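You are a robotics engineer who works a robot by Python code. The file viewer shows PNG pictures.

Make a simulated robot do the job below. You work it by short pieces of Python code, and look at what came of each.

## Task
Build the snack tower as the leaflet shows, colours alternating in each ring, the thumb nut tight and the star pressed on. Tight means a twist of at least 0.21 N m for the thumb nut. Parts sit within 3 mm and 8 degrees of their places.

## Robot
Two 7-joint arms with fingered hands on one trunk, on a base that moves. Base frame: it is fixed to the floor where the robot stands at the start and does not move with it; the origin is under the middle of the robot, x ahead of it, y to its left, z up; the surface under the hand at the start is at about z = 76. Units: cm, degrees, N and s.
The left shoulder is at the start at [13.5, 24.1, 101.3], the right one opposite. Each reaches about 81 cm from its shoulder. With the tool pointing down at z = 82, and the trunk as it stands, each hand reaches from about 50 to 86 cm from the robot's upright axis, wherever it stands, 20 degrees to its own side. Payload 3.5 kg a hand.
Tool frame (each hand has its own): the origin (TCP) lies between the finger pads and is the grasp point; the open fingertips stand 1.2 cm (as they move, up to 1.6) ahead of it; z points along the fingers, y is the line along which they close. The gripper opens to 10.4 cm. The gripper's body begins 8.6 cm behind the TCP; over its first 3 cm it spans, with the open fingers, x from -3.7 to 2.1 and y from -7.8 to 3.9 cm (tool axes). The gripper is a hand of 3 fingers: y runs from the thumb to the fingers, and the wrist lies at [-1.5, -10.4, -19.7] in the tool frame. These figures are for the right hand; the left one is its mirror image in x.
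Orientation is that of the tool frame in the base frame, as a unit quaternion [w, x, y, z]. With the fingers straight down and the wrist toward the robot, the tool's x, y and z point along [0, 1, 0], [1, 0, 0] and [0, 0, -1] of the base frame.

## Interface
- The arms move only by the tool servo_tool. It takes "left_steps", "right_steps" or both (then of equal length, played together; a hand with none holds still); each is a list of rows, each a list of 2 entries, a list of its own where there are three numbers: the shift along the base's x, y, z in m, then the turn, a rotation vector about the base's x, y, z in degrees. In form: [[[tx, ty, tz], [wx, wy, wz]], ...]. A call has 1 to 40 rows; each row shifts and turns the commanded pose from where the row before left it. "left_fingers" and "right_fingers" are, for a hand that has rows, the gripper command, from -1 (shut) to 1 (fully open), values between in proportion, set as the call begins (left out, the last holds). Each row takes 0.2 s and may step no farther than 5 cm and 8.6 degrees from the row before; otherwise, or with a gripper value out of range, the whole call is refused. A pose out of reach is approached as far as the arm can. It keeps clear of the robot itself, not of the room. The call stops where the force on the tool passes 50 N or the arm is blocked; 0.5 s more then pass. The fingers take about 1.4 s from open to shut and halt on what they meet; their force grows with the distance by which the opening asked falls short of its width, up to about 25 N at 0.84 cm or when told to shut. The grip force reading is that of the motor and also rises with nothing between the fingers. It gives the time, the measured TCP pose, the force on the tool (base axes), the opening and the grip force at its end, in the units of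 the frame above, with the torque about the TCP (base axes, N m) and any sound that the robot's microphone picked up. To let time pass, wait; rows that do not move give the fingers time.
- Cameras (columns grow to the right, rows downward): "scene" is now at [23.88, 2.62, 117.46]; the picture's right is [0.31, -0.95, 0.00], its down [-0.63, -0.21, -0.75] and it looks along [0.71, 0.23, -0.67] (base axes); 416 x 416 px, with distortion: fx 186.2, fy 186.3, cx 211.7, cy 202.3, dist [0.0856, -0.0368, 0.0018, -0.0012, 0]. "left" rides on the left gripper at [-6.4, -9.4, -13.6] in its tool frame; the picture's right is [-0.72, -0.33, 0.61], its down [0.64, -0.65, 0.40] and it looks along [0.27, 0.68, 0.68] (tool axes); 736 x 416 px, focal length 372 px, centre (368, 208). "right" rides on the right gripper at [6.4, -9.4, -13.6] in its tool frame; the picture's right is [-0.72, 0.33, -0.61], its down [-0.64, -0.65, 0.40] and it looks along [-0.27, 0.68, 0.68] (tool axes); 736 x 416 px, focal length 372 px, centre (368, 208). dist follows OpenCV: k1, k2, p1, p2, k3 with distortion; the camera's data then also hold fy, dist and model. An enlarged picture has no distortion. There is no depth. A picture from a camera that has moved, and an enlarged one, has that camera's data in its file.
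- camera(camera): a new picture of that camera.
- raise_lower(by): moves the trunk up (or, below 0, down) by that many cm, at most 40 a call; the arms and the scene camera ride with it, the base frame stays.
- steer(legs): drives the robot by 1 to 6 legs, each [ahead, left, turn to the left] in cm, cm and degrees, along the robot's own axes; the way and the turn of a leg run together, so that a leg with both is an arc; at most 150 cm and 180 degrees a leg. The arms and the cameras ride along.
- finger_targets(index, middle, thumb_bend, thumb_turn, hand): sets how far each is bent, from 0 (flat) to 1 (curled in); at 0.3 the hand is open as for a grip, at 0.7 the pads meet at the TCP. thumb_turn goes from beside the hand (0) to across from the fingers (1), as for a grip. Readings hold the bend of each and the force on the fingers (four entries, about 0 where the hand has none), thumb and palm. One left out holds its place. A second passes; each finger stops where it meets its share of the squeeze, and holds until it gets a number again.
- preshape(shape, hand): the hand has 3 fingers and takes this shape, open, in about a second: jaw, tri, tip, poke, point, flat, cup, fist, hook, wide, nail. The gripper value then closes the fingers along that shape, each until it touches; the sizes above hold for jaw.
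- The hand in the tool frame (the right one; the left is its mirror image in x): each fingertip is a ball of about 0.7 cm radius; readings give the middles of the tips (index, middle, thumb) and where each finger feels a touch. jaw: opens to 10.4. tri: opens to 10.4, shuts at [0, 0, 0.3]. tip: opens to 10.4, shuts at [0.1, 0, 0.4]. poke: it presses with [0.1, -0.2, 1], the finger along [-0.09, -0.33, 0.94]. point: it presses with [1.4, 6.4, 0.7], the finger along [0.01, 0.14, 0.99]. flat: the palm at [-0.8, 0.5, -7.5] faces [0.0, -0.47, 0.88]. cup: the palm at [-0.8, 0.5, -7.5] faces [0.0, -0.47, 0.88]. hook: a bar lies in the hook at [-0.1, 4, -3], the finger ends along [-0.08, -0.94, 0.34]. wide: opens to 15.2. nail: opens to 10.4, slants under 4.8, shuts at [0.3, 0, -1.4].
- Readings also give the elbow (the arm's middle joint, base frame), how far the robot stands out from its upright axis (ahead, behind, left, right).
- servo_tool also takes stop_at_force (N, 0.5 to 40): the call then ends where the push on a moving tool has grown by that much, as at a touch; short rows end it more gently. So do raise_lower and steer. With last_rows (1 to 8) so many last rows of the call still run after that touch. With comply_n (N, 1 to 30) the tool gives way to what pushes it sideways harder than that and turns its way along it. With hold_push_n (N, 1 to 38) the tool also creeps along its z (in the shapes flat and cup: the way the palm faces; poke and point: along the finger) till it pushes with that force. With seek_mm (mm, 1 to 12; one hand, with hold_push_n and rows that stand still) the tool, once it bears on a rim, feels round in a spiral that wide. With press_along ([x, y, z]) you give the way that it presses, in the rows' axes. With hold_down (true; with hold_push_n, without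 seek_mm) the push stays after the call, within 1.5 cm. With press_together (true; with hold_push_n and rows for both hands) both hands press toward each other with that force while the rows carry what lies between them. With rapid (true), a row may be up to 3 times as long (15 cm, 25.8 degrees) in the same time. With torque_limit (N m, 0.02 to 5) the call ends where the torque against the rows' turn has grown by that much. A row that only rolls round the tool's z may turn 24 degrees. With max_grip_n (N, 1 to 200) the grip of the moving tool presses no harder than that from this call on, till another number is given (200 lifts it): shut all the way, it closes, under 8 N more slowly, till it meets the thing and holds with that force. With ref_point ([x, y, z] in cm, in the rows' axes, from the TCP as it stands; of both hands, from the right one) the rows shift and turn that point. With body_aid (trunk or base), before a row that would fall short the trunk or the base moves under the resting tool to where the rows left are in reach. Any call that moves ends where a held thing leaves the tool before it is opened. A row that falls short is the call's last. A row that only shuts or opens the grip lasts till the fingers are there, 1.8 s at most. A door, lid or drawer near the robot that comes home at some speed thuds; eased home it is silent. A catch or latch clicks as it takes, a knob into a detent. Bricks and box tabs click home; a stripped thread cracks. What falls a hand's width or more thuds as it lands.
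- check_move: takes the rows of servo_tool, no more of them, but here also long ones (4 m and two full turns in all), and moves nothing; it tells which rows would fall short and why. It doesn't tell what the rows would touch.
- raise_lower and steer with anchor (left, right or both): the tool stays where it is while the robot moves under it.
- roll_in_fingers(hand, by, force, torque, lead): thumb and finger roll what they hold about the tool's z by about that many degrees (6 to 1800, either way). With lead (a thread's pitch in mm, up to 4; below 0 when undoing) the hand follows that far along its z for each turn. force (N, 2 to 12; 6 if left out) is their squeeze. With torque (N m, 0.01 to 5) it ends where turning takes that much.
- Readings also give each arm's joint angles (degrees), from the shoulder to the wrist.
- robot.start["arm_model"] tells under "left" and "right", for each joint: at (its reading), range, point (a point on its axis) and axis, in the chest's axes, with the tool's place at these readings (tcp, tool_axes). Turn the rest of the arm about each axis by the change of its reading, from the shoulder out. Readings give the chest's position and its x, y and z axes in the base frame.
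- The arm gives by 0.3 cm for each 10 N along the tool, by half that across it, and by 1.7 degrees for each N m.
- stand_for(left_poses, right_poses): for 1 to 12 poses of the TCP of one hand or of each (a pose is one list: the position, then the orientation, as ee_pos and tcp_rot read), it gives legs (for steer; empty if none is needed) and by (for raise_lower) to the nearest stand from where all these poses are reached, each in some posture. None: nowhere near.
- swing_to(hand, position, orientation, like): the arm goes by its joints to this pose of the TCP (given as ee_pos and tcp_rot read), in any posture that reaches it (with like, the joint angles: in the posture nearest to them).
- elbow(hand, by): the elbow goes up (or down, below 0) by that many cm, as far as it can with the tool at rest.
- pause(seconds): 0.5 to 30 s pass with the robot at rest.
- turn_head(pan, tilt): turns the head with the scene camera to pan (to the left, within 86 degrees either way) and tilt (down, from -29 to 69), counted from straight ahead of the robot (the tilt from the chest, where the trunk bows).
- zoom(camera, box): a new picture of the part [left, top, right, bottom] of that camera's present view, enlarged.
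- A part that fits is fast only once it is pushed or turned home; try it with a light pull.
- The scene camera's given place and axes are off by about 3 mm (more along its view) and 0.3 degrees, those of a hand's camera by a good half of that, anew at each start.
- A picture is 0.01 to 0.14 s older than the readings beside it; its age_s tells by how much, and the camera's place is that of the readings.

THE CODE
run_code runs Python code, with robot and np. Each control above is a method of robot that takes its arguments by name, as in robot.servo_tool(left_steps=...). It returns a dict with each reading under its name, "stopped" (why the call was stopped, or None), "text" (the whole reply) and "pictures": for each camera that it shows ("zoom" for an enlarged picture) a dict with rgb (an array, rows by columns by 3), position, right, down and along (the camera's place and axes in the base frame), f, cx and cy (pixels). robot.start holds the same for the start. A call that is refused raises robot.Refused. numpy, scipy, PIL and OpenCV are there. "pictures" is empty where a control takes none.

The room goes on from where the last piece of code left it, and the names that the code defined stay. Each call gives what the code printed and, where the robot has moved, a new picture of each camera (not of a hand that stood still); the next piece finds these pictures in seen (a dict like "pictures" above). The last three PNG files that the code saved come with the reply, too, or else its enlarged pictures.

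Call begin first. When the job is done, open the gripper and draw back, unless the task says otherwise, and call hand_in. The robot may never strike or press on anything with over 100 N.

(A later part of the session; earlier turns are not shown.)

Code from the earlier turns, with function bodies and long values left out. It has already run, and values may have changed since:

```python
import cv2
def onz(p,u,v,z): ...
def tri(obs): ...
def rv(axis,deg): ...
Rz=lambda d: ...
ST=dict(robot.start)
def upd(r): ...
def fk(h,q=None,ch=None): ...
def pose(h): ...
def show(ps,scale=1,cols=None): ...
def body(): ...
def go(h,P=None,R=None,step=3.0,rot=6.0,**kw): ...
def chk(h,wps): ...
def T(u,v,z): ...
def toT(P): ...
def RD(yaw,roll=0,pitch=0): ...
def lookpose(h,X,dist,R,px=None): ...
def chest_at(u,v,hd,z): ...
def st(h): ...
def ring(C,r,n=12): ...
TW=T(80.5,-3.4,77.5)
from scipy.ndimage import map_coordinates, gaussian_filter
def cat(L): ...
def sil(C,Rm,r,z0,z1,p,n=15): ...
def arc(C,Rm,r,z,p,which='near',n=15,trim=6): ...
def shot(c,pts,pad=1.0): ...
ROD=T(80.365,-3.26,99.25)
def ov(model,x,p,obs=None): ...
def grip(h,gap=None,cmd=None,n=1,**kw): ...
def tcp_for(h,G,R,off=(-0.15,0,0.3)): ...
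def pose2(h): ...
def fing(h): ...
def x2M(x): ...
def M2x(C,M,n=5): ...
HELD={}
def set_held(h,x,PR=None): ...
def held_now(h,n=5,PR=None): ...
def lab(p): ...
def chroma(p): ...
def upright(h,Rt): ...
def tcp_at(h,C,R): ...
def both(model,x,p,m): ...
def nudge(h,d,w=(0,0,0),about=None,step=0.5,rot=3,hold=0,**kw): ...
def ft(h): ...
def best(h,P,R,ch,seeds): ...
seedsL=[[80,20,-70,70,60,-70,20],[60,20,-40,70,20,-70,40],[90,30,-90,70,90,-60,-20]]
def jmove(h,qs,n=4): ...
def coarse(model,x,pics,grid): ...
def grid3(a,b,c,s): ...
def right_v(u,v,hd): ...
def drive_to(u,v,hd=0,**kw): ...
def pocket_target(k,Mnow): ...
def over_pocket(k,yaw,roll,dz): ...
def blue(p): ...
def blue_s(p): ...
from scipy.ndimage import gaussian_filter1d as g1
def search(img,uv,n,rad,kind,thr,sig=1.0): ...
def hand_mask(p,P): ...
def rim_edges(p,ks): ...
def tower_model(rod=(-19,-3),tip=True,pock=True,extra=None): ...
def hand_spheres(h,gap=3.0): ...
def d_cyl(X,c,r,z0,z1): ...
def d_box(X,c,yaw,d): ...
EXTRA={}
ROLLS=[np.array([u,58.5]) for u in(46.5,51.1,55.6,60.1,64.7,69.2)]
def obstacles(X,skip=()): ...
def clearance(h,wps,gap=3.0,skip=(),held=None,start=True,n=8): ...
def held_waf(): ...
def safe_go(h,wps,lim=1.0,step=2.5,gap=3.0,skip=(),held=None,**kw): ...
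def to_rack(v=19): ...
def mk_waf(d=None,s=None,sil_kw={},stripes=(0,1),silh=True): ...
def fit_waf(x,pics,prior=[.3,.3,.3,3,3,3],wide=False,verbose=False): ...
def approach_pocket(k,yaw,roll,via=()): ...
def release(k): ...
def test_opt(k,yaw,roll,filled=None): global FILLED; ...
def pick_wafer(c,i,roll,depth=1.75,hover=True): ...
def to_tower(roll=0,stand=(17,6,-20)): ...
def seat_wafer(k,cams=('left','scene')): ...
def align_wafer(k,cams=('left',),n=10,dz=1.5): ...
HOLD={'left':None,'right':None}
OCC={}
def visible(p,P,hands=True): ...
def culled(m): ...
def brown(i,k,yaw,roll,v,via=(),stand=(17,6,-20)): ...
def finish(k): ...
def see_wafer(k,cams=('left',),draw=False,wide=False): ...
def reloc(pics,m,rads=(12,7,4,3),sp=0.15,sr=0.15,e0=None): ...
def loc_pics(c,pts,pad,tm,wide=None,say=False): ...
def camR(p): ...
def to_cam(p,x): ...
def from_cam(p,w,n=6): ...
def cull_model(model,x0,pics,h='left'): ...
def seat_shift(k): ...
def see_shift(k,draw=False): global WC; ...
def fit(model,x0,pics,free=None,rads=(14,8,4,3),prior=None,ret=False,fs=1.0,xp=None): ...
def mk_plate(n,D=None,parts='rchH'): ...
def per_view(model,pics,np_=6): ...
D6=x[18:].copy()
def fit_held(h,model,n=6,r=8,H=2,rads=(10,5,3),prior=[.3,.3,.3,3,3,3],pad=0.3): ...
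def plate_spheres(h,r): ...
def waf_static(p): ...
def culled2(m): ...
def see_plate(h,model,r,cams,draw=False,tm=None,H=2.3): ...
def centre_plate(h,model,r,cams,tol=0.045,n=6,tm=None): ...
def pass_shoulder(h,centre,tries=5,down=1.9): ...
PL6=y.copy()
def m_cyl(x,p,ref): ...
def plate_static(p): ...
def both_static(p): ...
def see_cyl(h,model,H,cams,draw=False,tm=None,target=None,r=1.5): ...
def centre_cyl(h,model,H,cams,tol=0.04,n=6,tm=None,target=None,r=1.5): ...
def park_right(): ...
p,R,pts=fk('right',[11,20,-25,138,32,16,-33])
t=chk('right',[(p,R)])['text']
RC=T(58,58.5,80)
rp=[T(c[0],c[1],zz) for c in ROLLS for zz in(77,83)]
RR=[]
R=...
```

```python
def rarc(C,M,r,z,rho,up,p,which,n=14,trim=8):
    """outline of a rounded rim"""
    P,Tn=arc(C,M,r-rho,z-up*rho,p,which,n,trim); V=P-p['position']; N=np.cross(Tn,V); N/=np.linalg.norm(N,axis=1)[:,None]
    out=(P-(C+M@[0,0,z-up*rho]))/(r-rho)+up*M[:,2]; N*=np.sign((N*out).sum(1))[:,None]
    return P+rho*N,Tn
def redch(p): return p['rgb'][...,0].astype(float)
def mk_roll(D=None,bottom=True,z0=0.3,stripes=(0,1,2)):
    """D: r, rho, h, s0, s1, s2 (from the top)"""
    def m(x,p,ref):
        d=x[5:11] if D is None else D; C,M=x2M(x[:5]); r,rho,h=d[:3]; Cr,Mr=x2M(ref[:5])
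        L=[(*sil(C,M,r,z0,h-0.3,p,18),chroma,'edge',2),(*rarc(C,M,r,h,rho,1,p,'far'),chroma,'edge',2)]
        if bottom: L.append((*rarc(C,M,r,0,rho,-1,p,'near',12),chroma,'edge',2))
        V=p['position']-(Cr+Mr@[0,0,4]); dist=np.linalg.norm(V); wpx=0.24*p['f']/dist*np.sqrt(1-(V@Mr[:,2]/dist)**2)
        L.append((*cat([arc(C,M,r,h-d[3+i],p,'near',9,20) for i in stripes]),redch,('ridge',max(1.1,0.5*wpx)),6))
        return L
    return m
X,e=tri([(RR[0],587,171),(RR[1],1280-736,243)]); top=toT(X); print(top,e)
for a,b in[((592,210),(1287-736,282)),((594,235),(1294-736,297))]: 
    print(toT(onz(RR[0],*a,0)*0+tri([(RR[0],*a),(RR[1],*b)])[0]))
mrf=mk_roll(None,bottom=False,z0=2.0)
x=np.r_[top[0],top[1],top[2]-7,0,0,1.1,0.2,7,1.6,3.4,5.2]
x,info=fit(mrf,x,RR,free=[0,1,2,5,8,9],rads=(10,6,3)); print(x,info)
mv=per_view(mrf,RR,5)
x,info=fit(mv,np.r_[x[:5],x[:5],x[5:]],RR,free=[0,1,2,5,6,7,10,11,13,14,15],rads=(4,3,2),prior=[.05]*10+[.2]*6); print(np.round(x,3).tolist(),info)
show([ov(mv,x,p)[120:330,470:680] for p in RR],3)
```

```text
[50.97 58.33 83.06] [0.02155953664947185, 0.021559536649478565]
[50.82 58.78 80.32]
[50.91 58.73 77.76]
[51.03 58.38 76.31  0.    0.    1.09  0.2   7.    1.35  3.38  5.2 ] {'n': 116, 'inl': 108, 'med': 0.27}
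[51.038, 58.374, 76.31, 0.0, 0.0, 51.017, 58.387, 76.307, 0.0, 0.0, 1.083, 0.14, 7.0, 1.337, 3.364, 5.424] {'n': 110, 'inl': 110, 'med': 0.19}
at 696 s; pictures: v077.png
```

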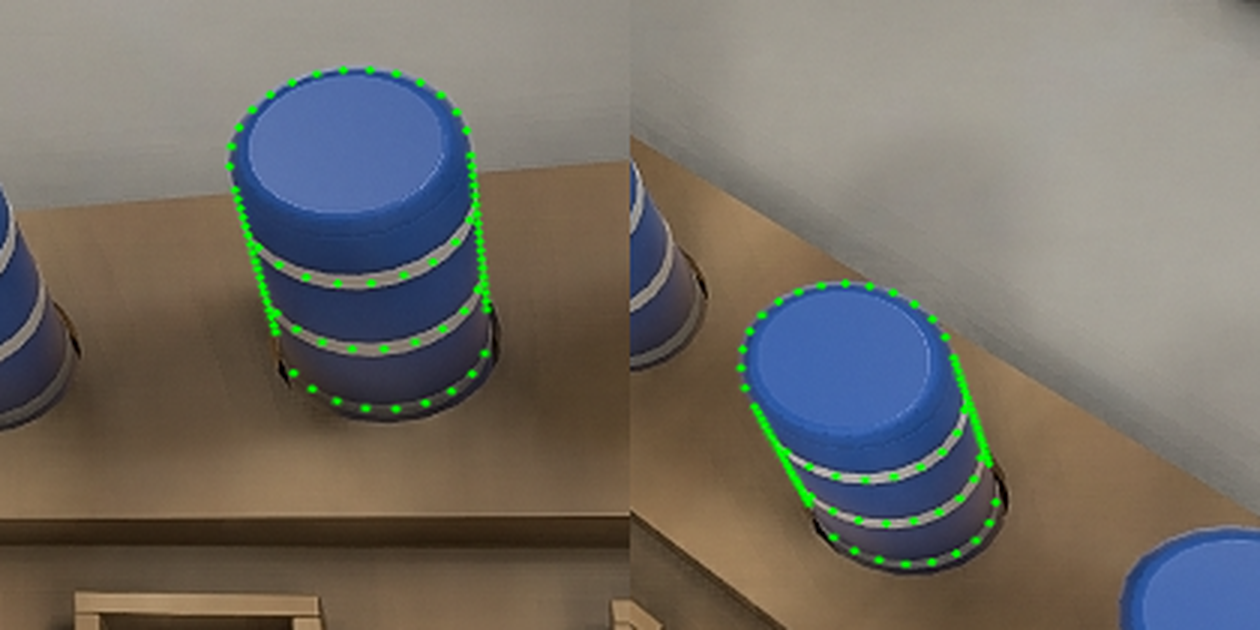

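```python
DR=np.array([1.085,0.17,6.75,1.337,3.37,5.41]); mr_rack=mk_roll(DR,bottom=False,z0=1.8); mr=mk_roll(DR)
RX=[]
for i,c in enumerate(ROLLS):
    x=np.r_[c[0],58.4,76.56,0,0]; x=coarse(mr_rack,x,RR,grid3(.3,.2,0,.1)); x,info=fit(mr_rack,x,RR,free=[0,1,2],rads=(5,3),prior=[.3,.3,.1,1,1]); print(i,x,info); RX.append(x); ROLLS[i]=x[:2].copy()
ZC=PL6[2]+0.29
def cup(k): 
    C,M=x2M(np.r_[PL6[:3],0,0,PL6[5]]); return C+M@(Rz(60*k)@[D6[2],0,0.29])
CUPS={}
def add_roll(k):
    c=toT(cup(k)); CUPS[k]=c; f=(lambda c:lambda X:d_cyl(X,c,1.09,c[2],c[2]+6.75))(c); EXTRA['cup%d'%k]=f; OCC['cup%d'%k]=f
CY={0:-72,1:-30,5:30,2:30,4:-30,3:-80}
ch=chest_at(17,5,-20,113)
for k in CY:
    e0=dict(EXTRA); o0=dict(OCC)
    for j in range(6):
        if j!=k: add_roll(j)
    R=RD(CY[k]); P=tcp_for('left',cup(k)+[0,0,6.75-1.4],R)
    q,e=best('left',P,R,ch,seedsL); q2,e2=best('left',P+[0,0,10],R,ch,seedsL)
    print(k,clearance('left',[(P+[0,0,10],R),(P,R)],3.4,start=False,n=12),round(e,1),q.round(0),round(e2,1),q2.round(0))
    EXTRA.clear(); EXTRA.update(e0); OCC.clear(); OCC.update(o0); CUPS.clear()
```

```text
0 [46.47 58.36 76.5   0.    0.  ] {'n': 81, 'inl': 80, 'med': 0.25}
1 [51.03 58.38 76.56  0.    0.  ] {'n': 122, 'inl': 122, 'med': 0.25}
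2 [55.6  58.38 76.54  0.    0.  ] {'n': 131, 'inl': 130, 'med': 0.29}
3 [60.17 58.4  76.55  0.    0.  ] {'n': 122, 'inl': 119, 'med': 0.29}
4 [64.74 58.41 76.55  0.    0.  ] {'n': 121, 'inl': 119, 'med': 0.21}
5 [69.3  58.43 76.57  0.    0.  ] {'n': 115, 'inl': 115, 'med': 0.31}
0 [('cup1', 0.2), ('cup5', 1.2), ('teal', 2.5)] 0.0 [ 97.  30. -81.  61.  98. -60. -24.] 0.0 [107.  27. -79.  57. 101. -70. -23.]
1 [('cup0', 0.4), ('cup2', 0.8), ('teal', 2.8)] 0.0 [102.  42. -91.  92.  64. -63.  48.] 0.0 [112.  40. -87.  89.  74. -71.  42.]
5 [('cup0', 0.2), ('cup4', 1.1), ('teal', 2.6)] 0.0 [103.   5. -93.  57.  57. -96. 101.] 0.0 [ 114.    3.  -92.   53.   64. -101.   95.]
2 [('cup1', 0.4), ('cup3', 0.8), ('teal', 2.8)] 0.0 [ 102.   26.  -91.   94.   57. -106.  113.] 0.0 [ 114.   25.  -89.   90.   66. -110.  108.]
4 [('cup5', 0.2), ('cup3', 1.1), ('teal', 2.6)] 0.0 [102.  29. -92.  93.  59. -69.  61.] 0.0 [113.  27. -88.  90.  71. -75.  56.]
3 [('cup4', 0.1), ('cup2', 1.6), ('teal', 2.2)] 0.0 [ 96.  41. -83.  92.  93. -57. -11.] 0.0 [106.  39. -79.  89. 100. -68. -10.]
at 696 s; pictures: none, as the robot has not moved
```

```python
def roll_spheres(h='left'): return np.array([np.r_[HELD[h][0]+HELD[h][1]@[0,0,zz],1.1] for zz in(1.0,2.2,3.4,4.6,5.7)])
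def fit_roll(x,pics,wide=False,prior=[.15,.15,.12,2.5,2.5]):
    starts=[np.array(x)]
    if wide:
        C,M=x2M(x); G=C+M@[0,0,5.1]
        for a,b in((3,0),(-3,0),(0,3),(0,-3)):
            M2=rv([1,0,0],a)@rv([0,1,0],b)@M; starts.append(M2x(G-M2@[0,0,5.1],M2,5))
    bst=None
    for s in starts:
        y,info=fit(mr,s,pics,rads=(12,7,4,2),prior=prior,xp=x); sc=info['inl']-30*info['med']
        if bst is None or sc>bst[0]: bst=(sc,y,info)
    return bst[1],bst[2]
def pick_roll(i,yaw=-70):
    x0=RX[i].copy(); Rg=RD(yaw); G=T(x0[0],x0[1],83.3-1.55); Pg=tcp_for('left',G,Rg); me=('roll%d'%i,)
    cl=clearance('left',[(Pg+[0,0,5],Rg),(Pg,Rg)],3.6,me,start=False); print('pick clear',cl); assert cl[0][1]>0.3
    safe_go('left',[(Pg+[0,0,14],Rg),(Pg+[0,0,5],Rg)]); grip('left',3.7)
    t=chk('left',[(Pg-[0,0,1],Rg)])['text']; assert t.startswith('every'),t
    z=shot('left',[G+[0,0,1.7],G-[0,0,4]],2)
    y=coarse(mr_rack,x0,[z],grid3(.3,.3,0,.1)); y,info=fit(mr_rack,y,[z],free=[0,1,2],rads=(8,5,3),prior=[.3,.3,.05,1,1]); print('rack',y,info)
    if not(info['inl']>25 and np.abs(y[:2]-x0[:2]).max()<0.35): show(ov(mr_rack,y,z)); raise Exception('roll not found')
    Pg=tcp_for('left',T(y[0],y[1],83.3-1.55),Rg)
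    r=go('left',Pg,Rg,step=0.8,stop_at_force=3); assert not r['stopped']
    grip('left',cmd=-1,max_grip_n=9,n=4); set_held('left',y); ROLLS[i]=None
    r=nudge('left',[0,0,2.2],step=0.4,stop_at_force=5); assert not r['stopped']
    nudge('left',[0,0,8],step=1.5,hold=4); fing('left')
    PR=pose2('left'); yh=held_now('left',5,PR); z=shot('left',[T(*yh[:3]),T(*yh[:3])+[0,0,6.7]],2)
    y,info=fit_roll(yh,[z],wide=True); print('held',y-yh,info); set_held('left',y,PR); HOLD['left']=roll_spheres()
    return y,z
y,z=pick_roll(0)
x,info=fit(mk_roll(None),np.r_[y,DR],[z],free=[0,1,2,3,4,7],rads=(5,3,2),prior=[.2,.2,.2,2,2]+[.2]*6); print(np.round(x,3).tolist(),info)
show(ov(mr,y,z))
```

```text
pick clear [('roll1', 1.4), ('table', 4.9), ('roll2', 5.5)]
rack [46.29 58.24 76.62  0.    0.  ] {'n': 46, 'inl': 44, 'med': 0.35}
left gap 1.59 grip 6.0 ff [3.2, 2.5, 0.0, 0.0, 5.6, 0.1] tips [[-0.62, 1.27, 0.4], [1.13, 1.28, 0.36], [-0.03, -1.72, 0.2]] F [0.1, -0.1, -0.2]
held [-0.05  0.25  0.02  1.46  0.36] {'n': 33, 'inl': 33, 'med': 0.19}
[46.239, 58.261, 86.869, 1.351, 0.223, 1.085, 0.17, 6.771, 1.337, 3.37, 5.41] {'n': 28, 'inl': 28, 'med': 0.25}
at 708 s; pictures: scene, left, v078.png
```

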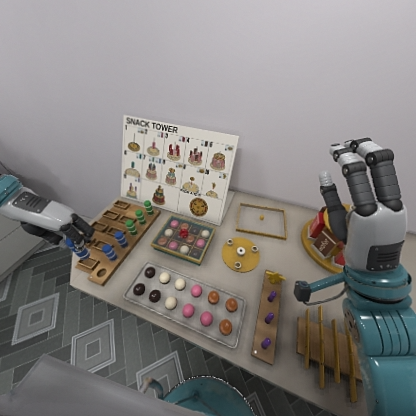

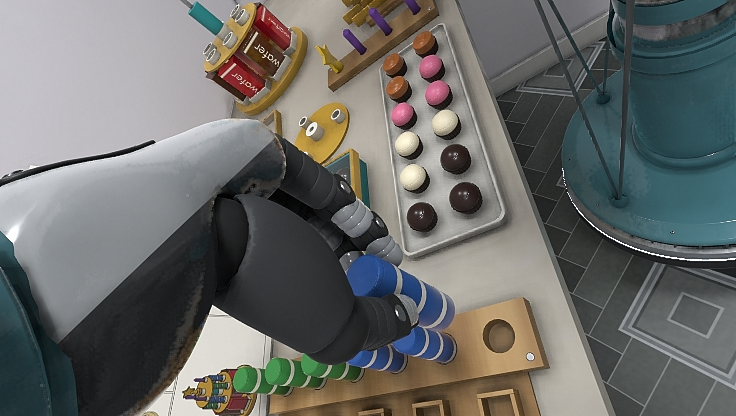

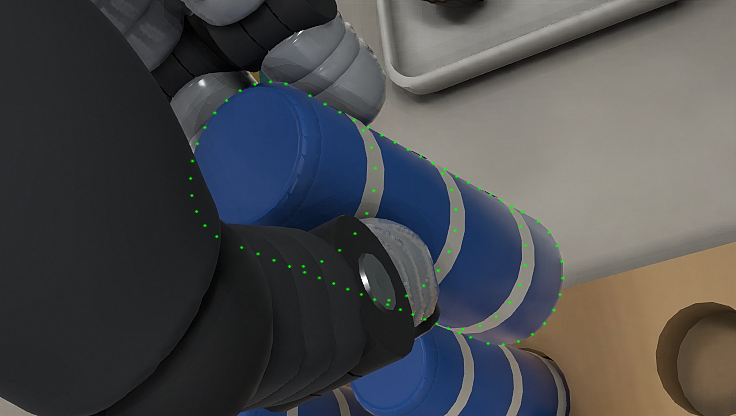

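```python
def mk_roll(D=None,bottom=True,z0=0.3,stripes=(0,1,2)):
    def m(x,p,ref):
        d=x[5:11] if D is None else D; C,M=x2M(x[:5]); r,rho,h=d[:3]; Cr,Mr=x2M(ref[:5])
        L=[(*sil(C,M,r,z0,h-0.3,p,20),lab,'edge',1.2),(*rarc(C,M,r,h,rho,1,p,'far'),lab,'edge',1.2)]
        if bottom: L.append((*rarc(C,M,r,0,rho,-1,p,'near',14),lab,'edge',1.2))
        V=p['position']-(Cr+Mr@[0,0,4]); dist=np.linalg.norm(V); wpx=0.27*p['f']/dist*np.sqrt(1-(V@Mr[:,2]/dist)**2)
        L.append((*cat([arc(C,M,r+0.005,h-d[3+i],p,'near',10,20) for i in stripes]),redch,('ridge',max(1.1,0.5*wpx)),6))
        return L
    return m
mr_rack=mk_roll(DR,bottom=False,z0=1.8); mr=mk_roll(DR)
def roll_to_tower(k,stand=(17,5,-20)):
    x,y,h=ST['robot x, y, heading']; b=toT([x,y,0]); hs=HOLD['left']
    safe_go('left',[(T(58,b[1]+33,108),RD(-30))],step=2,held=hs,gap=2.2); drive_to(*stand)
    R=upright('left',RD(CY[k])); Pc=tcp_at('left',cup(k)+[0,0,1.2+0.8],R); up=Pc.copy(); up[2]=107
    wps=[(T(74,10,108),RD(0.5*(CY[k]-50))),(up,R),(Pc+[0,0,1.5],R)]
    print('path',clearance('left',wps,2.2,held=hs,n=14),'seat',clearance('left',[(Pc,R),(Pc-[0,0,2],R)],2.9,start=False))
    safe_go('left',wps,step=2,gap=2.2,held=hs); r=go('left',Pc,R,step=0.5,stop_at_force=2.5); st('left'); assert not r['stopped']
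def cups_static(p):
    ks=[k for k in range(6)]
    return plate_static(p)+[(*arc(*x2M(PL6),D6[0],D6[1],p,'far',24,4),chroma,'edge',2),(*arc(*x2M(PL6),D6[0],0,p,'near',24,4),chroma,'edge',2)]
tmr=culled2(tower_model(rod=(-4.5,-3),extra=lambda p:waf_static(p)+cups_static(p)))
def see_roll(k,cams=('left','scene'),draw=False,wide=False):
    PR=pose2('left'); yh=held_now('left',5,PR); C=T(*yh[:3])
    pics=[loc_pics(c,np.vstack([ring(C-[0,0,2],1.5),ring(C+[0,0,6.8],1.2)]),0.8,tmr,wide=ring(TW+[0,0,10.5],8.5),say=draw) for c in cams]
    y,i0=fit_roll(yh,pics[:1],wide=wide or draw)
    mc=cull_model(mr,y,pics[1:]); m=lambda x,p,ref: mr(x,p,ref) if p is pics[0] else mc(x,p,ref)
    y2,info=fit(m,y,pics,rads=(4,3,2),prior=[.15,.15,.12,2,2],xp=yh)
    if draw: show([both(m,y2,p,tmr) for p in pics])
    assert np.abs(y2[:3]-yh[:3]).max()<0.5,(y2,yh)
    set_held('left',y2,PR); d=toT(cup(k))-y2[:3]
    print('roll',i0['inl'],info['inl'],info['med'],'mono-joint',(y-y2)[:3],'to go',d,'tilt',y2[3:])
    return y2,d,pics
roll_to_tower(0); y,d,pics=see_roll(0,draw=True)
```

```text
base now (table) [16.86  5.31] -19.700000000000003
path [('p6', 2.2), ('teal', 2.6), ('rod', 3.2)] seat [('teal', 2.3), ('rod', 2.9), ('p6', 2.9)]
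left T [85.26 -3.48 94.4 ] rv [ -0.7  -1.4 -72.1] F [0.7, 0.1, -0.6] gap 1.51 grip 8.6 q [ 94  29 -74  61  93 -62 -24] elb [ 63.8  26.8 110.4] wr [ 83.5   7.2 113.9]
  left [-0.06  0.06 -0.08  0.1  -0.08  0.04] {'n': 282, 'inl': 272, 'med': 0.17}
  scene [0.   0.   0.   0.04 0.06 0.05] {'n': 615, 'inl': 605, 'med': 0.15}
roll 46 65 0.2 mono-joint [-0.04  0.03  0.09] to go [ 0.14  0.1  -2.04] tilt [-1.38  1.86]
at 719 s; pictures: scene, right, left, v079.png
```

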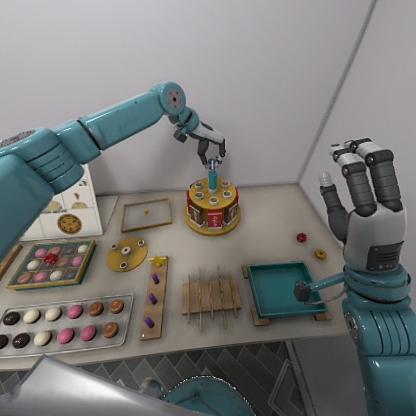

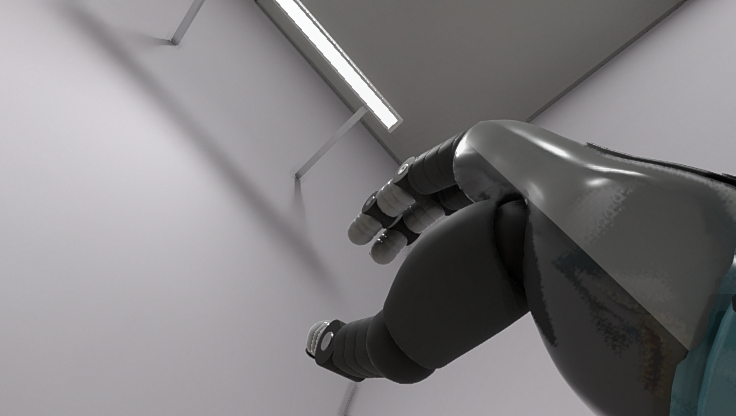

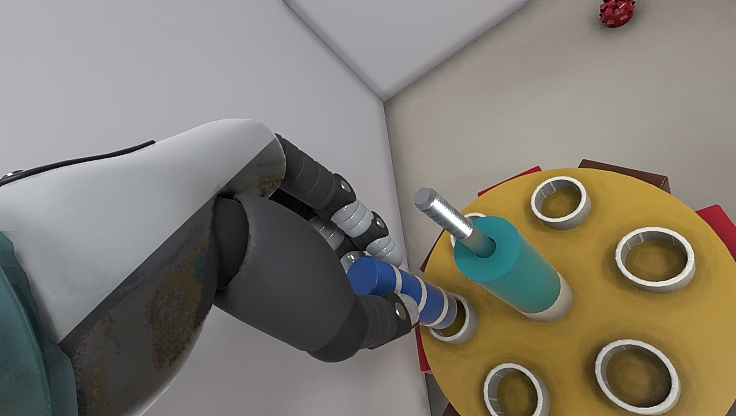

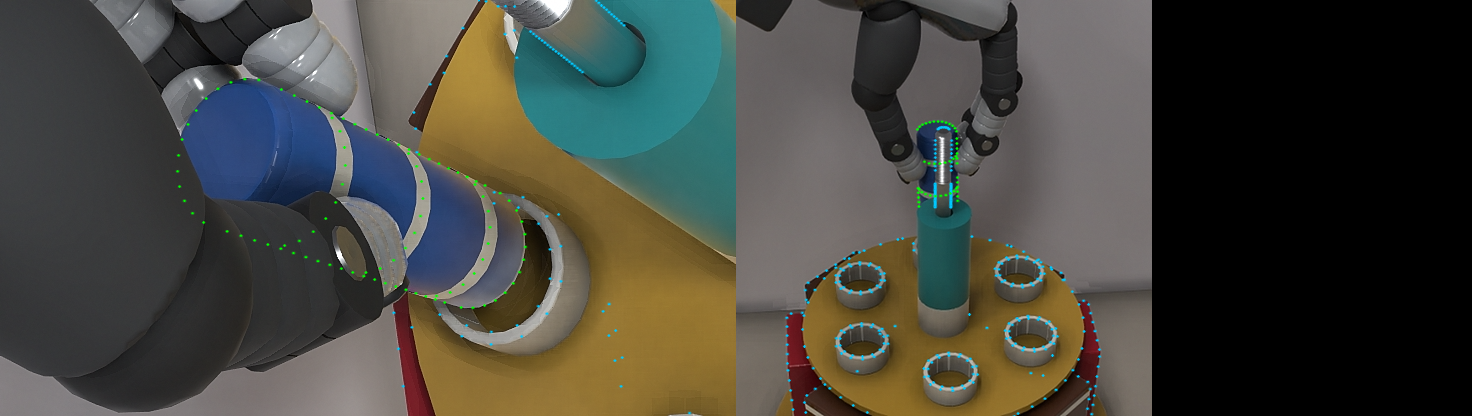

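```python
y1,info,ob=fit(mr,y,pics[:1],rads=(4,3,2),prior=[.15,.15,.12,2,2],ret=True); print(y1-y,info)
x,info=fit(mk_roll(None),np.r_[y1,DR],pics[:1],free=[0,1,2,3,4,6,7,8,9,10],rads=(5,3,2),prior=[.03,.03,.03,1,1]+[.2]*6); print(np.round(x,3).tolist(),info)
p=pics[0]; q=dict(p); q['rgb']=cv2.resize(p['rgb'],None,fx=3,fy=3,interpolation=cv2.INTER_CUBIC); q['f']=p['f']*3; q['cx']=p['cx']*3+1; q['cy']=p['cy']*3+1
show(ov(mr,y1,q,ob[0])[200:1080,500:1800])
```

```text
[-0.01  0.01  0.02 -0.12 -0.1 ] {'n': 40, 'inl': 40, 'med': 0.16}
[85.387, -3.528, 89.178, -1.507, 1.843, 1.085, 0.169, 6.78, 1.334, 3.412, 5.457] {'n': 42, 'inl': 42, 'med': 0.11}
at 719 s; pictures: v080.png
```

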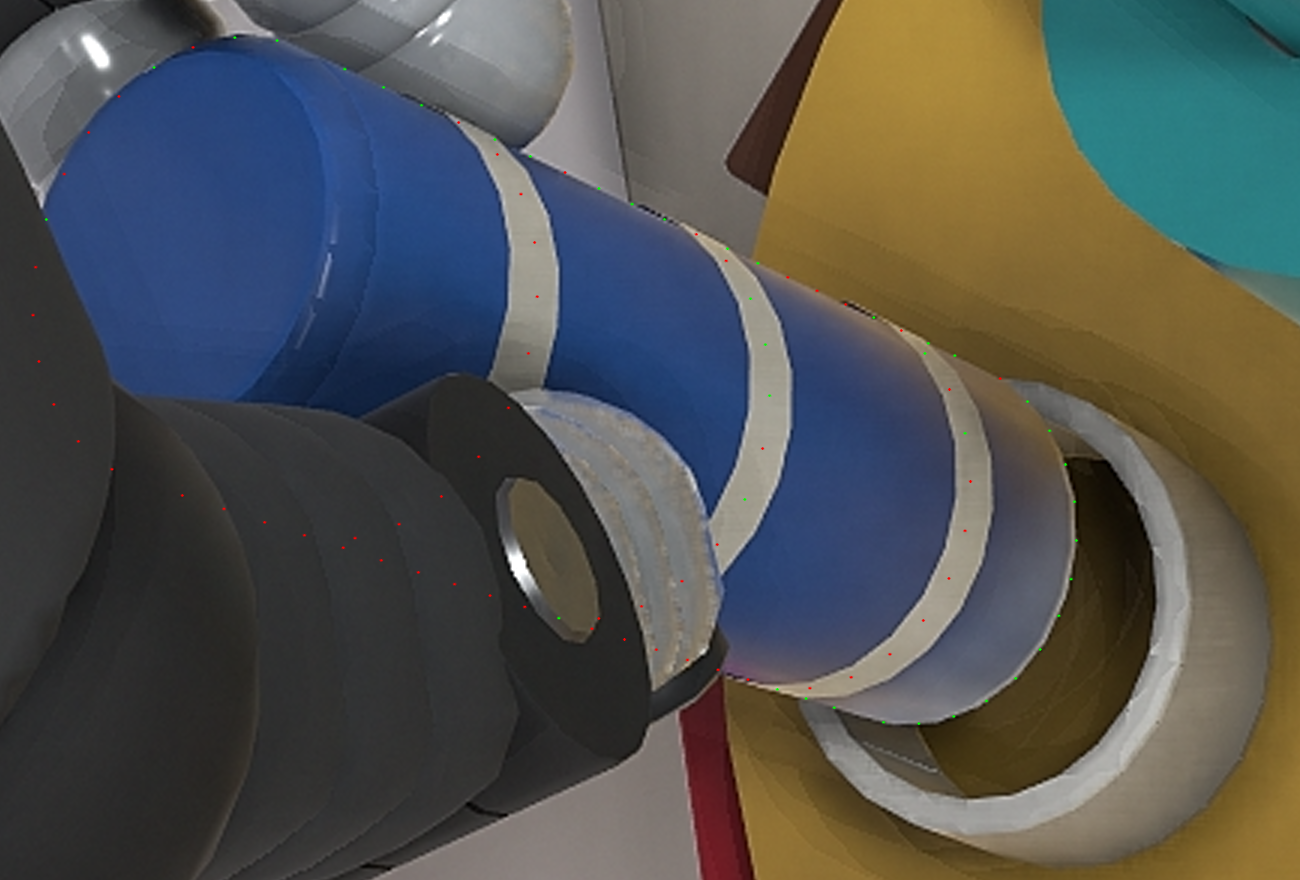

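```python
_search=search
def search(img,uv,n,rad,kind,thr,sig=1.0):
    if isinstance(kind,tuple): kind,sig=kind
    mg=np.ceil(3*sig); s=np.arange(-rad-mg,rad+mg+0.01,0.5); t=np.stack([-n[:,1],n[:,0]],1)
    ch=[img] if img.ndim==2 else [img[...,i] for i in range(img.shape[2])]
    pr=[]
    for c in ch:
        acc=0
        for o in(-2,-1,0,1,2):
            xy=uv[:,None,:]+s[None,:,None]*n[:,None,:]+o*t[:,None,:]
            acc=acc+map_coordinates(c,[xy[...,1],xy[...,0]],order=1,mode='nearest')
        pr.append(acc/5)
    if kind=='ridge': sc=-g1(pr[0],2*sig,axis=1,order=2,mode='nearest')*(2*sig)**2
    elif kind=='edge': sc=np.sqrt(sum(g1(q,2*sig,axis=1,order=1)**2 for q in pr))*2
    elif kind=='pos': sc=g1(pr[0],2*sig,axis=1,order=1)*2
    elif kind=='neg': sc=-g1(pr[0],2*sig,axis=1,order=1)*2
    pk=np.zeros_like(sc,bool); pk[:,1:-1]=(sc[:,1:-1]>=sc[:,:-2])&(sc[:,1:-1]>=sc[:,2:])
    w=np.exp(-0.5*(s/(1.2*rad))**2)*(np.abs(s)<=rad)
    k=np.clip(np.argmax(np.where(pk,sc,0)*w,1),1,len(s)-2); i=np.arange(len(k))
    a,b,c=sc[i,k-1],sc[i,k],sc[i,k+1]; den=a-2*b+c
    off=np.where(den<-1e-9,0.5*(a-c)/np.minimum(den,-1e-9),0)
    H,W=img.shape[:2]
    ok=(b>thr)&pk[i,k]&(np.abs(s[k])<=rad)&(uv[:,0]>4)&(uv[:,0]<W-5)&(uv[:,1]>4)&(uv[:,1]<H-5)
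    return uv+n*(s[k]+0.5*np.clip(off,-1,1))[:,None],ok
DR[2:]=[6.765,1.337,3.385,5.43]
def seat_roll(k):
    for t in range(4):
        for i in range(7):
            y,d,_=see_roll(k); assert np.abs(d[:2]).max()<0.6
            okw=np.abs(y[3:]).max()<1.3
            if np.hypot(d[0],d[1])<0.06 and okw and d[2]>-1.85: break
            g=0.9 if i==0 else 0.65
            nudge('left',[g*d[0],g*d[1],(d[2]+1.5) if abs(d[2]+1.5)>0.15 else 0],[0,0,0] if okw else [-g*y[3],-g*y[4],0],about=T(*y[:3]),hold=2)
        z0=pose('left')[0][2]
        r=nudge('left',[0,0,d[2]-0.5],step=0.12,stop_at_force=2.2); ft('left')
        dz=z0-pose('left')[0][2]; print('went down',round(dz,2),'of',round(-d[2],2))
        if -d[2]-dz<0.35: break
        nudge('left',[0,0,0.3],hold=2)
    rest=-d[2]-dz; assert rest<0.35
    grip('left',2.95); r=nudge('left',[0,0,3],step=0.5,stop_at_force=2.5); assert not r['stopped']
    nudge('left',[0,0,11],step=2); HOLD['left']=None; add_roll(k)
def do_roll(i,k,v=19):
    to_rack(v); pick_roll(i); roll_to_tower(k); return see_roll(k,draw=True)
seat_roll(0); a=shot('scene',[TW+[0,0,20],TW+[0,0,8]],9); show(a)
y=do_roll(1,4,17)
```

```text
roll 69 101 0.42 mono-joint [-0.05  0.04  0.13] to go [ 0.15  0.1  -2.03] tilt [-1.4   1.92]
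roll 67 94 0.42 mono-joint [-0.05  0.03  0.12] to go [-0.04  0.02 -1.44] tilt [ 0.   -0.06]
STOPPED: stopped in row 16 (left hand): the force on the tool changed by as much as was asked; the commanded pose now lies on the row's line, as far along as the tool got
left [85.31 -3.72 92.43] F [ 0.41 -0.67  0.7 ] T [-0.01 -0.01  0.01] gap 1.51 [5.1, 4.2, 0.1, 0.1, 8.2, 0.1]
went down 1.5 of 1.44
base now (table) [16.86 16.94] 4.699999999999999
pick clear [('roll2', 1.4), ('table', 4.9), ('roll3', 5.5)]
rack [50.94 58.21 76.6   0.    0.  ] {'n': 82, 'inl': 72, 'med': 0.35}
left gap 1.7 grip 6.5 ff [3.0, 2.0, 0.0, 0.1, 4.7, 0.0] tips [[-0.6, 1.31, 0.38], [1.08, 1.37, 0.4], [-0.04, -1.72, 0.29]] F [-0.5, 0.9, -0.8]
held [-0.06  0.13  0.05  0.36  0.61] {'n': 73, 'inl': 70, 'med': 0.39}
base now (table) [17.41  4.78] -20.1
path [('p6', 2.2), ('teal', 2.7), ('rod', 3.4)] seat [('teal', 2.6), ('rod', 2.7), ('p6', 3.0)]
left T [77.82 -7.99 94.43] rv [  0.1  -0.4 -29.8] F [-0.3, -0.8, -0.2] gap 1.45 grip 8.6 q [ 98  28 -83  94  56 -75  58] elb [ 64.1  26.1 111.4] wr [ 69.3  -1.3 114. ]
  left [-0.05 -0.02  0.22 -0.07  0.01  0.1 ] {'n': 174, 'inl': 145, 'med': 0.65}
  scene [ 0.1  -0.05  0.07 -0.02 -0.   -0.07] {'n': 620, 'inl': 590, 'med': 0.39}
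roll 69 132 0.65 mono-joint [-0.11 -0.01  0.22] to go [-0.28  0.11 -1.67] tilt [-1.26  0.78]
at 757 s; pictures: scene, right, left, v081.png, v082.png
```

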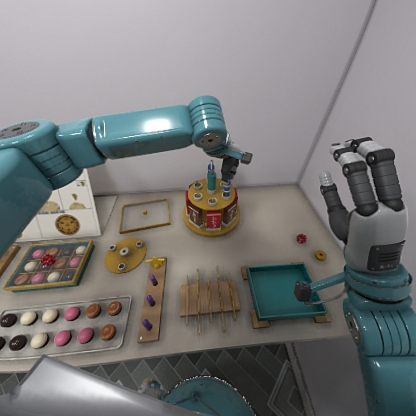

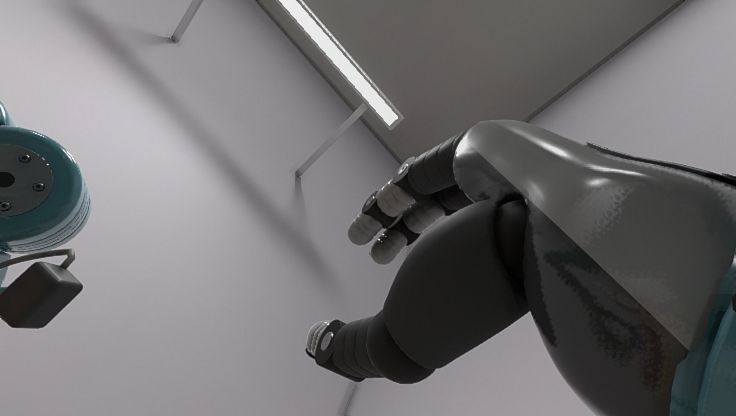

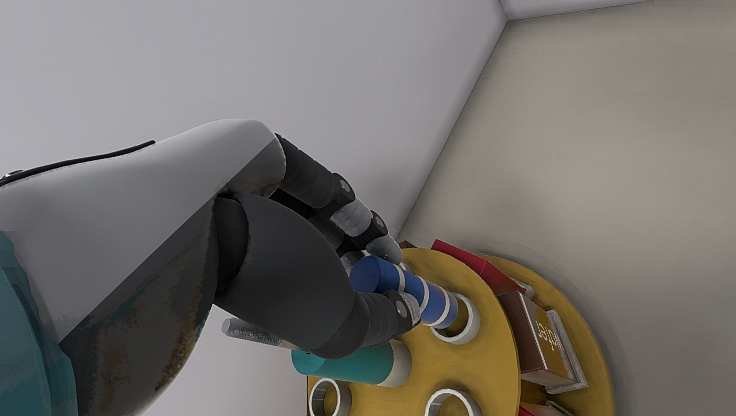

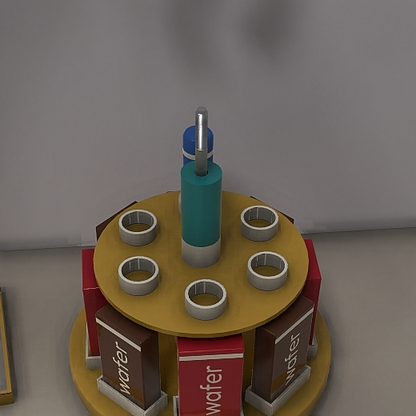

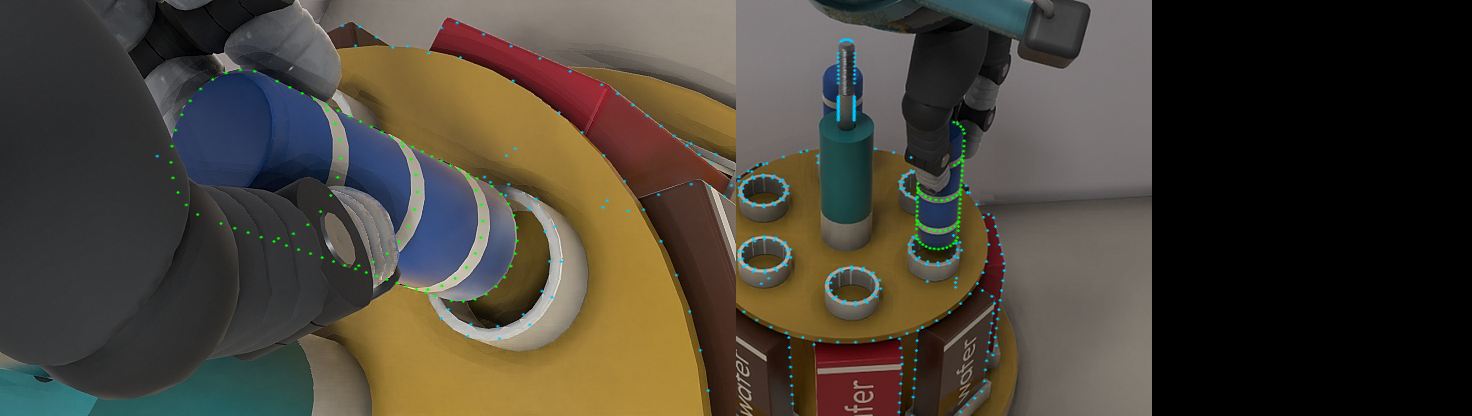

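```python
tms=culled2(tower_model(rod=(-4.5,-3),extra=waf_static))
def refit_plate(say=True):
    global PL6
    p=loc_pics('scene',ring(T(*PL6[:3]),8),0.5,tms,wide=np.vstack([ring(TW+[0,0,1.5],9.5),ROD]),say=say)
    m0=mk_plate(6,D6,'rc'); keep=OCC.pop('p6'); m=cull_model(m0,PL6,[p],h='right'); OCC['p6']=keep
    y,info=fit(m,PL6,[p],rads=(10,5,3,2),prior=[.05,.05,.02,.5,.5,3]); print('plate',y,'change',y-PL6,info); PL6=y
    return p,m
p,m=refit_plate()
y=see_roll(4,draw=True)
```

```text
scene [ 0.05 -0.01  0.06  0.01  0.02  0.02] {'n': 367, 'inl': 350, 'med': 0.19}
plate [80.32 -3.29 86.82  0.01 -0.14 -1.75] change [-0.04  0.04 -0.    0.07 -0.07 -0.58] {'n': 169, 'inl': 169, 'med': 0.23}
  left [-0.06  0.07  0.05  0.07  0.   -0.01] {'n': 181, 'inl': 171, 'med': 0.4}
  scene [0.05 0.01 0.07 0.03 0.02 0.03] {'n': 619, 'inl': 600, 'med': 0.21}
roll 69 133 0.36 mono-joint [-0.08 -0.01  0.16] to go [-0.27  0.13 -1.71] tilt [-1.4   0.91]
at 757 s; pictures: v083.png
```

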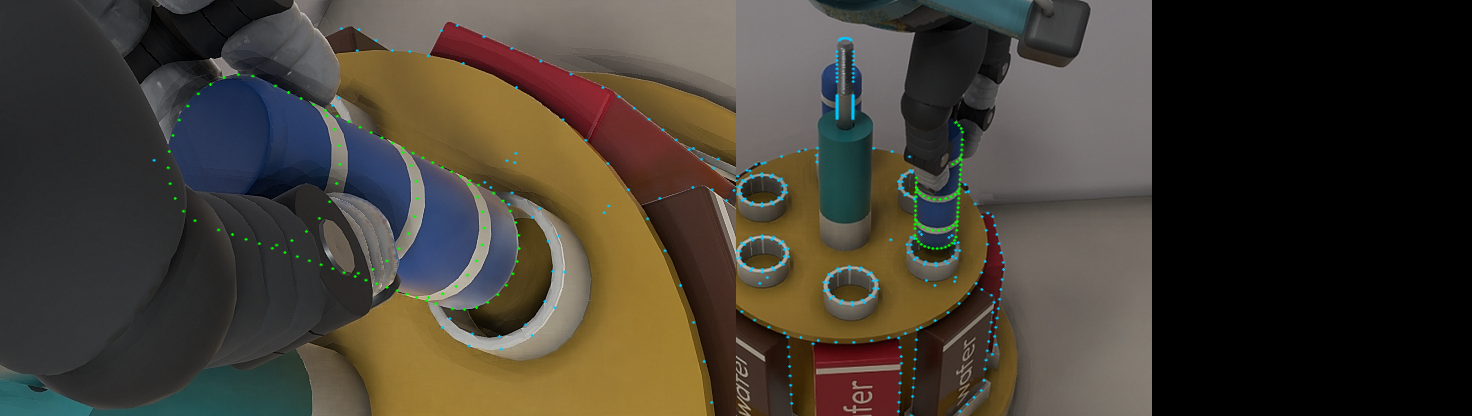

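```python
DR*=1.006
def do_roll(i,k,v=19):
    to_rack(v); pick_roll(i); roll_to_tower(k); refit_plate(False); return see_roll(k)
seat_roll(4)
do_roll(2,2,18); seat_roll(2)
show(shot('scene',[TW+[0,0,20],TW+[0,0,8]],9))
```

```text
roll 69 138 0.38 mono-joint [-0.05 -0.    0.12] to go [-0.28  0.13 -1.71] tilt [-1.51  0.5 ]
roll 69 137 0.37 mono-joint [-0.04 -0.01  0.08] to go [-0.03 -0.12 -1.46] tilt [-0.02 -0.26]
roll 69 140 0.35 mono-joint [-0.04 -0.01  0.09] to go [-0.03  0.   -1.46] tilt [-0.05 -0.18]
STOPPED: stopped in row 16 (left hand): the force on the tool changed by as much as was asked; the commanded pose now lies on the row's line, as far along as the tool got
left [77.45 -8.05 92.69] F [-0.38  0.16  0.8 ] T [ 0.03 -0.02  0.03] gap 1.46 [4.9, 4.6, 0.0, 0.0, 8.0, 0.0]
went down 1.53 of 1.46
base now (table) [16.84 18.26] 5.0
pick clear [('roll3', 1.4), ('table', 4.9), ('roll4', 5.5)]
rack [55.54 58.24 76.44  0.    0.  ] {'n': 82, 'inl': 73, 'med': 0.32}
left gap 1.49 grip 9.1 ff [5.8, 2.7, 0.0, 0.1, 7.8, 0.0] tips [[-0.62, 1.4, 0.37], [1.11, 1.54, 0.37], [-0.09, -1.53, 0.29]] F [0.4, 0.4, -0.1]
held [ 0.16  0.14  0.23  3.63 -0.71] {'n': 69, 'inl': 68, 'med': 0.41}
base now (table) [17.02  4.95] -20.200000000000003
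path [('p6', 2.2), ('teal', 2.7), ('rod', 3.5)] seat [('teal', 2.6), ('p6', 3.0), ('rod', 3.4)]
left T [77.75  1.04 94.72] rv [-1.2 -3.5 30.1] F [-0.2, 0.0, -0.1] gap 1.55 grip 9.6 q [ 117   24 -110   96   68  -95  122] elb [ 63.   24.3 119.9] wr [ 66.8  -2.7 113.8]
plate [80.36 -3.2  86.83  0.   -0.18 -2.24] change [ 0.03  0.08  0.01 -0.01 -0.03 -0.48] {'n': 126, 'inl': 126, 'med': 0.33}
roll 68 136 0.35 mono-joint [-0.04 -0.07  0.15] to go [-0.01  0.21 -2.06] tilt [-0.83 -0.99]
roll 67 137 0.33 mono-joint [-0.04 -0.07  0.16] to go [-0.01  0.2  -2.05] tilt [-0.84 -0.96]
roll 68 136 0.3 mono-joint [-0.03 -0.06  0.12] to go [-0.05 -0.02 -1.46] tilt [-1.03 -1.  ]
STOPPED: stopped in row 16 (left hand): the force on the tool changed by as much as was asked; the commanded pose now lies on the row's line, as far along as the tool got
left [77.79  1.27 92.6 ] F [ 0.47 -0.27  1.7 ] T [ 0.01 -0.   -0.01] gap 1.54 [6.2, 2.9, 0.0, 0.0, 7.7, 0.1]
went down 1.48 of 1.46
at 805 s; pictures: scene, left, v084.png
```

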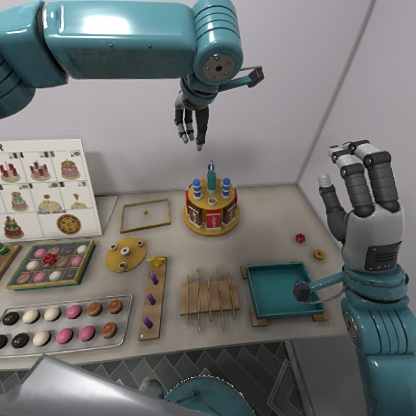

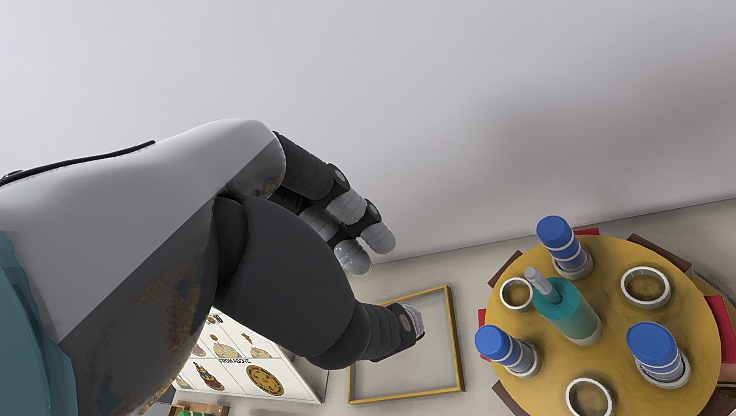

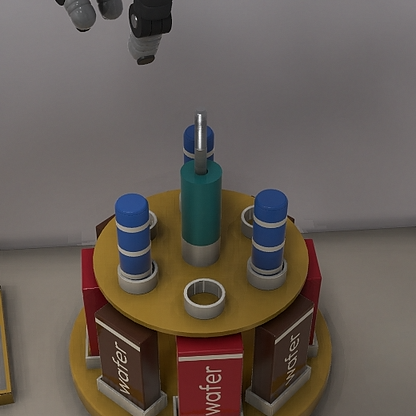

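```python
for k,ys in{1:(-45,-38,-30,-22),5:(15,22,30,38),3:(-105,-98,-90,-82)}.items():
    for yw in ys:
        R=RD(yw); P=tcp_for('left',cup(k)+[0,0,6.8-1.5],R); q,e=best('left',P,R,None,seedsL)
        print(k,yw,clearance('left',[(P+[0,0,4],R),(P,R)],2.95,start=False,n=8)[:2],round(e,1))
```

```text
1 -45 [('cup0', 0.4), ('cup2', 1.5)] 0.0
1 -38 [('cup0', 0.4), ('cup2', 1.2)] 0.0
1 -30 [('cup0', 0.6), ('cup2', 0.8)] 0.0
1 -22 [('cup2', 0.6), ('cup0', 0.9)] 0.0
5 15 [('cup4', 0.7), ('cup0', 0.7)] 0.0
5 22 [('cup0', 0.5), ('cup4', 0.9)] 0.0
5 30 [('cup0', 0.3), ('cup4', 1.2)] 0.0
5 38 [('cup0', 0.3), ('cup4', 1.6)] 0.0
3 -105 [('cup2', 0.7), ('cup4', 0.8)] 0.0
3 -98 [('cup4', 0.6), ('cup2', 0.9)] 0.0
3 -90 [('cup4', 0.4), ('cup2', 1.3)] 0.0
3 -82 [('cup4', 0.4), ('cup2', 1.6)] 0.0
at 805 s; pictures: none, as the robot has not moved
```

```python
CY.update({1:-27,5:16,3:-102})
def pick_roll(i,yaw=-70,depth=1.25):
    x0=RX[i].copy(); Rg=RD(yaw); G=T(x0[0],x0[1],83.3-depth); Pg=tcp_for('left',G,Rg); me=('roll%d'%i,)
    cl=clearance('left',[(Pg+[0,0,5],Rg),(Pg,Rg)],3.6,me,start=False); assert cl[0][1]>0.3
    safe_go('left',[(Pg+[0,0,14],Rg),(Pg+[0,0,5],Rg)]); grip('left',3.7)
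    t=chk('left',[(Pg-[0,0,1],Rg)])['text']; assert t.startswith('every'),t
    z=shot('left',[G+[0,0,1.7],G-[0,0,4]],2)
    y=coarse(mr_rack,x0,[z],grid3(.3,.3,0,.1)); y,info=fit(mr_rack,y,[z],free=[0,1,2],rads=(8,5,3),prior=[.3,.3,.05,1,1]); print('rack',y,info)
    if not(info['inl']>45 and np.abs(y[:2]-x0[:2]).max()<0.35): show(ov(mr_rack,y,z)); raise Exception('roll not found')
    Pg=tcp_for('left',T(y[0],y[1],83.3-depth),Rg)
    r=go('left',Pg,Rg,step=0.8,stop_at_force=3); assert not r['stopped']
    grip('left',cmd=-1,max_grip_n=9,n=4); set_held('left',y); ROLLS[i]=None
    r=nudge('left',[0,0,2.2],step=0.4,stop_at_force=5); assert not r['stopped']
    nudge('left',[0,0,8],step=1.5,hold=4); fing('left')
    PR=pose2('left'); yh=held_now('left',5,PR); z=shot('left',[T(*yh[:3]),T(*yh[:3])+[0,0,6.7]],2)
    y,info=fit_roll(yh,[z],wide=True); print('held',y-yh,info); set_held('left',y,PR); HOLD['left']=roll_spheres()
    assert info['inl']>50
    return y,z
to_rack(21); pick_roll(3); roll_to_tower(5); refit_plate(False); y=see_roll(5,draw=True)
```

```text
base now (table) [16.88 20.55] 5.299999999999999
rack [60.2  58.17 76.51  0.    0.  ] {'n': 81, 'inl': 74, 'med': 0.33}
left gap 1.53 grip 8.7 ff [5.2, 3.1, 0.1, 0.0, 7.1, 0.0] tips [[-0.59, 1.25, 0.46], [1.09, 1.5, 0.32], [-0.13, -1.57, 0.28]] F [0.2, 0.4, -0.6]
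held [-0.16  0.1   0.07  0.09  0.11] {'n': 69, 'inl': 68, 'med': 0.37}
base now (table) [16.92  5.28] -20.200000000000003
path [('rod', 2.1), ('cup0', 2.2), ('p6', 2.2)] seat [('cup4', 0.7), ('cup0', 0.8), ('rod', 2.9)]
left T [82.81 -7.86 94.8 ] rv [-0.2 -0.2 15.9] F [0.0, 0.4, -0.7] gap 1.52 grip 8.7 q [ 112   10 -106   67   68  -84   96] elb [ 62.5  16.8 117.7] wr [ 72.2  -9.2 114.5]
plate [80.37 -3.28 86.84 -0.07 -0.08 -2.14] change [ 0.01 -0.08  0.01 -0.07  0.1   0.1 ] {'n': 129, 'inl': 128, 'med': 0.34}
  left [-0.06  0.07 -0.    0.11 -0.05 -0.02] {'n': 143, 'inl': 110, 'med': 0.54}
  scene [ 0.06 -0.03  0.05 -0.02  0.02  0.03] {'n': 522, 'inl': 519, 'med': 0.19}
roll 67 125 0.33 mono-joint [-0. -0.  0.] to go [ 0.05 -0.31 -2.01] tilt [0.69 0.04]
at 833 s; pictures: scene, left, v085.png
```

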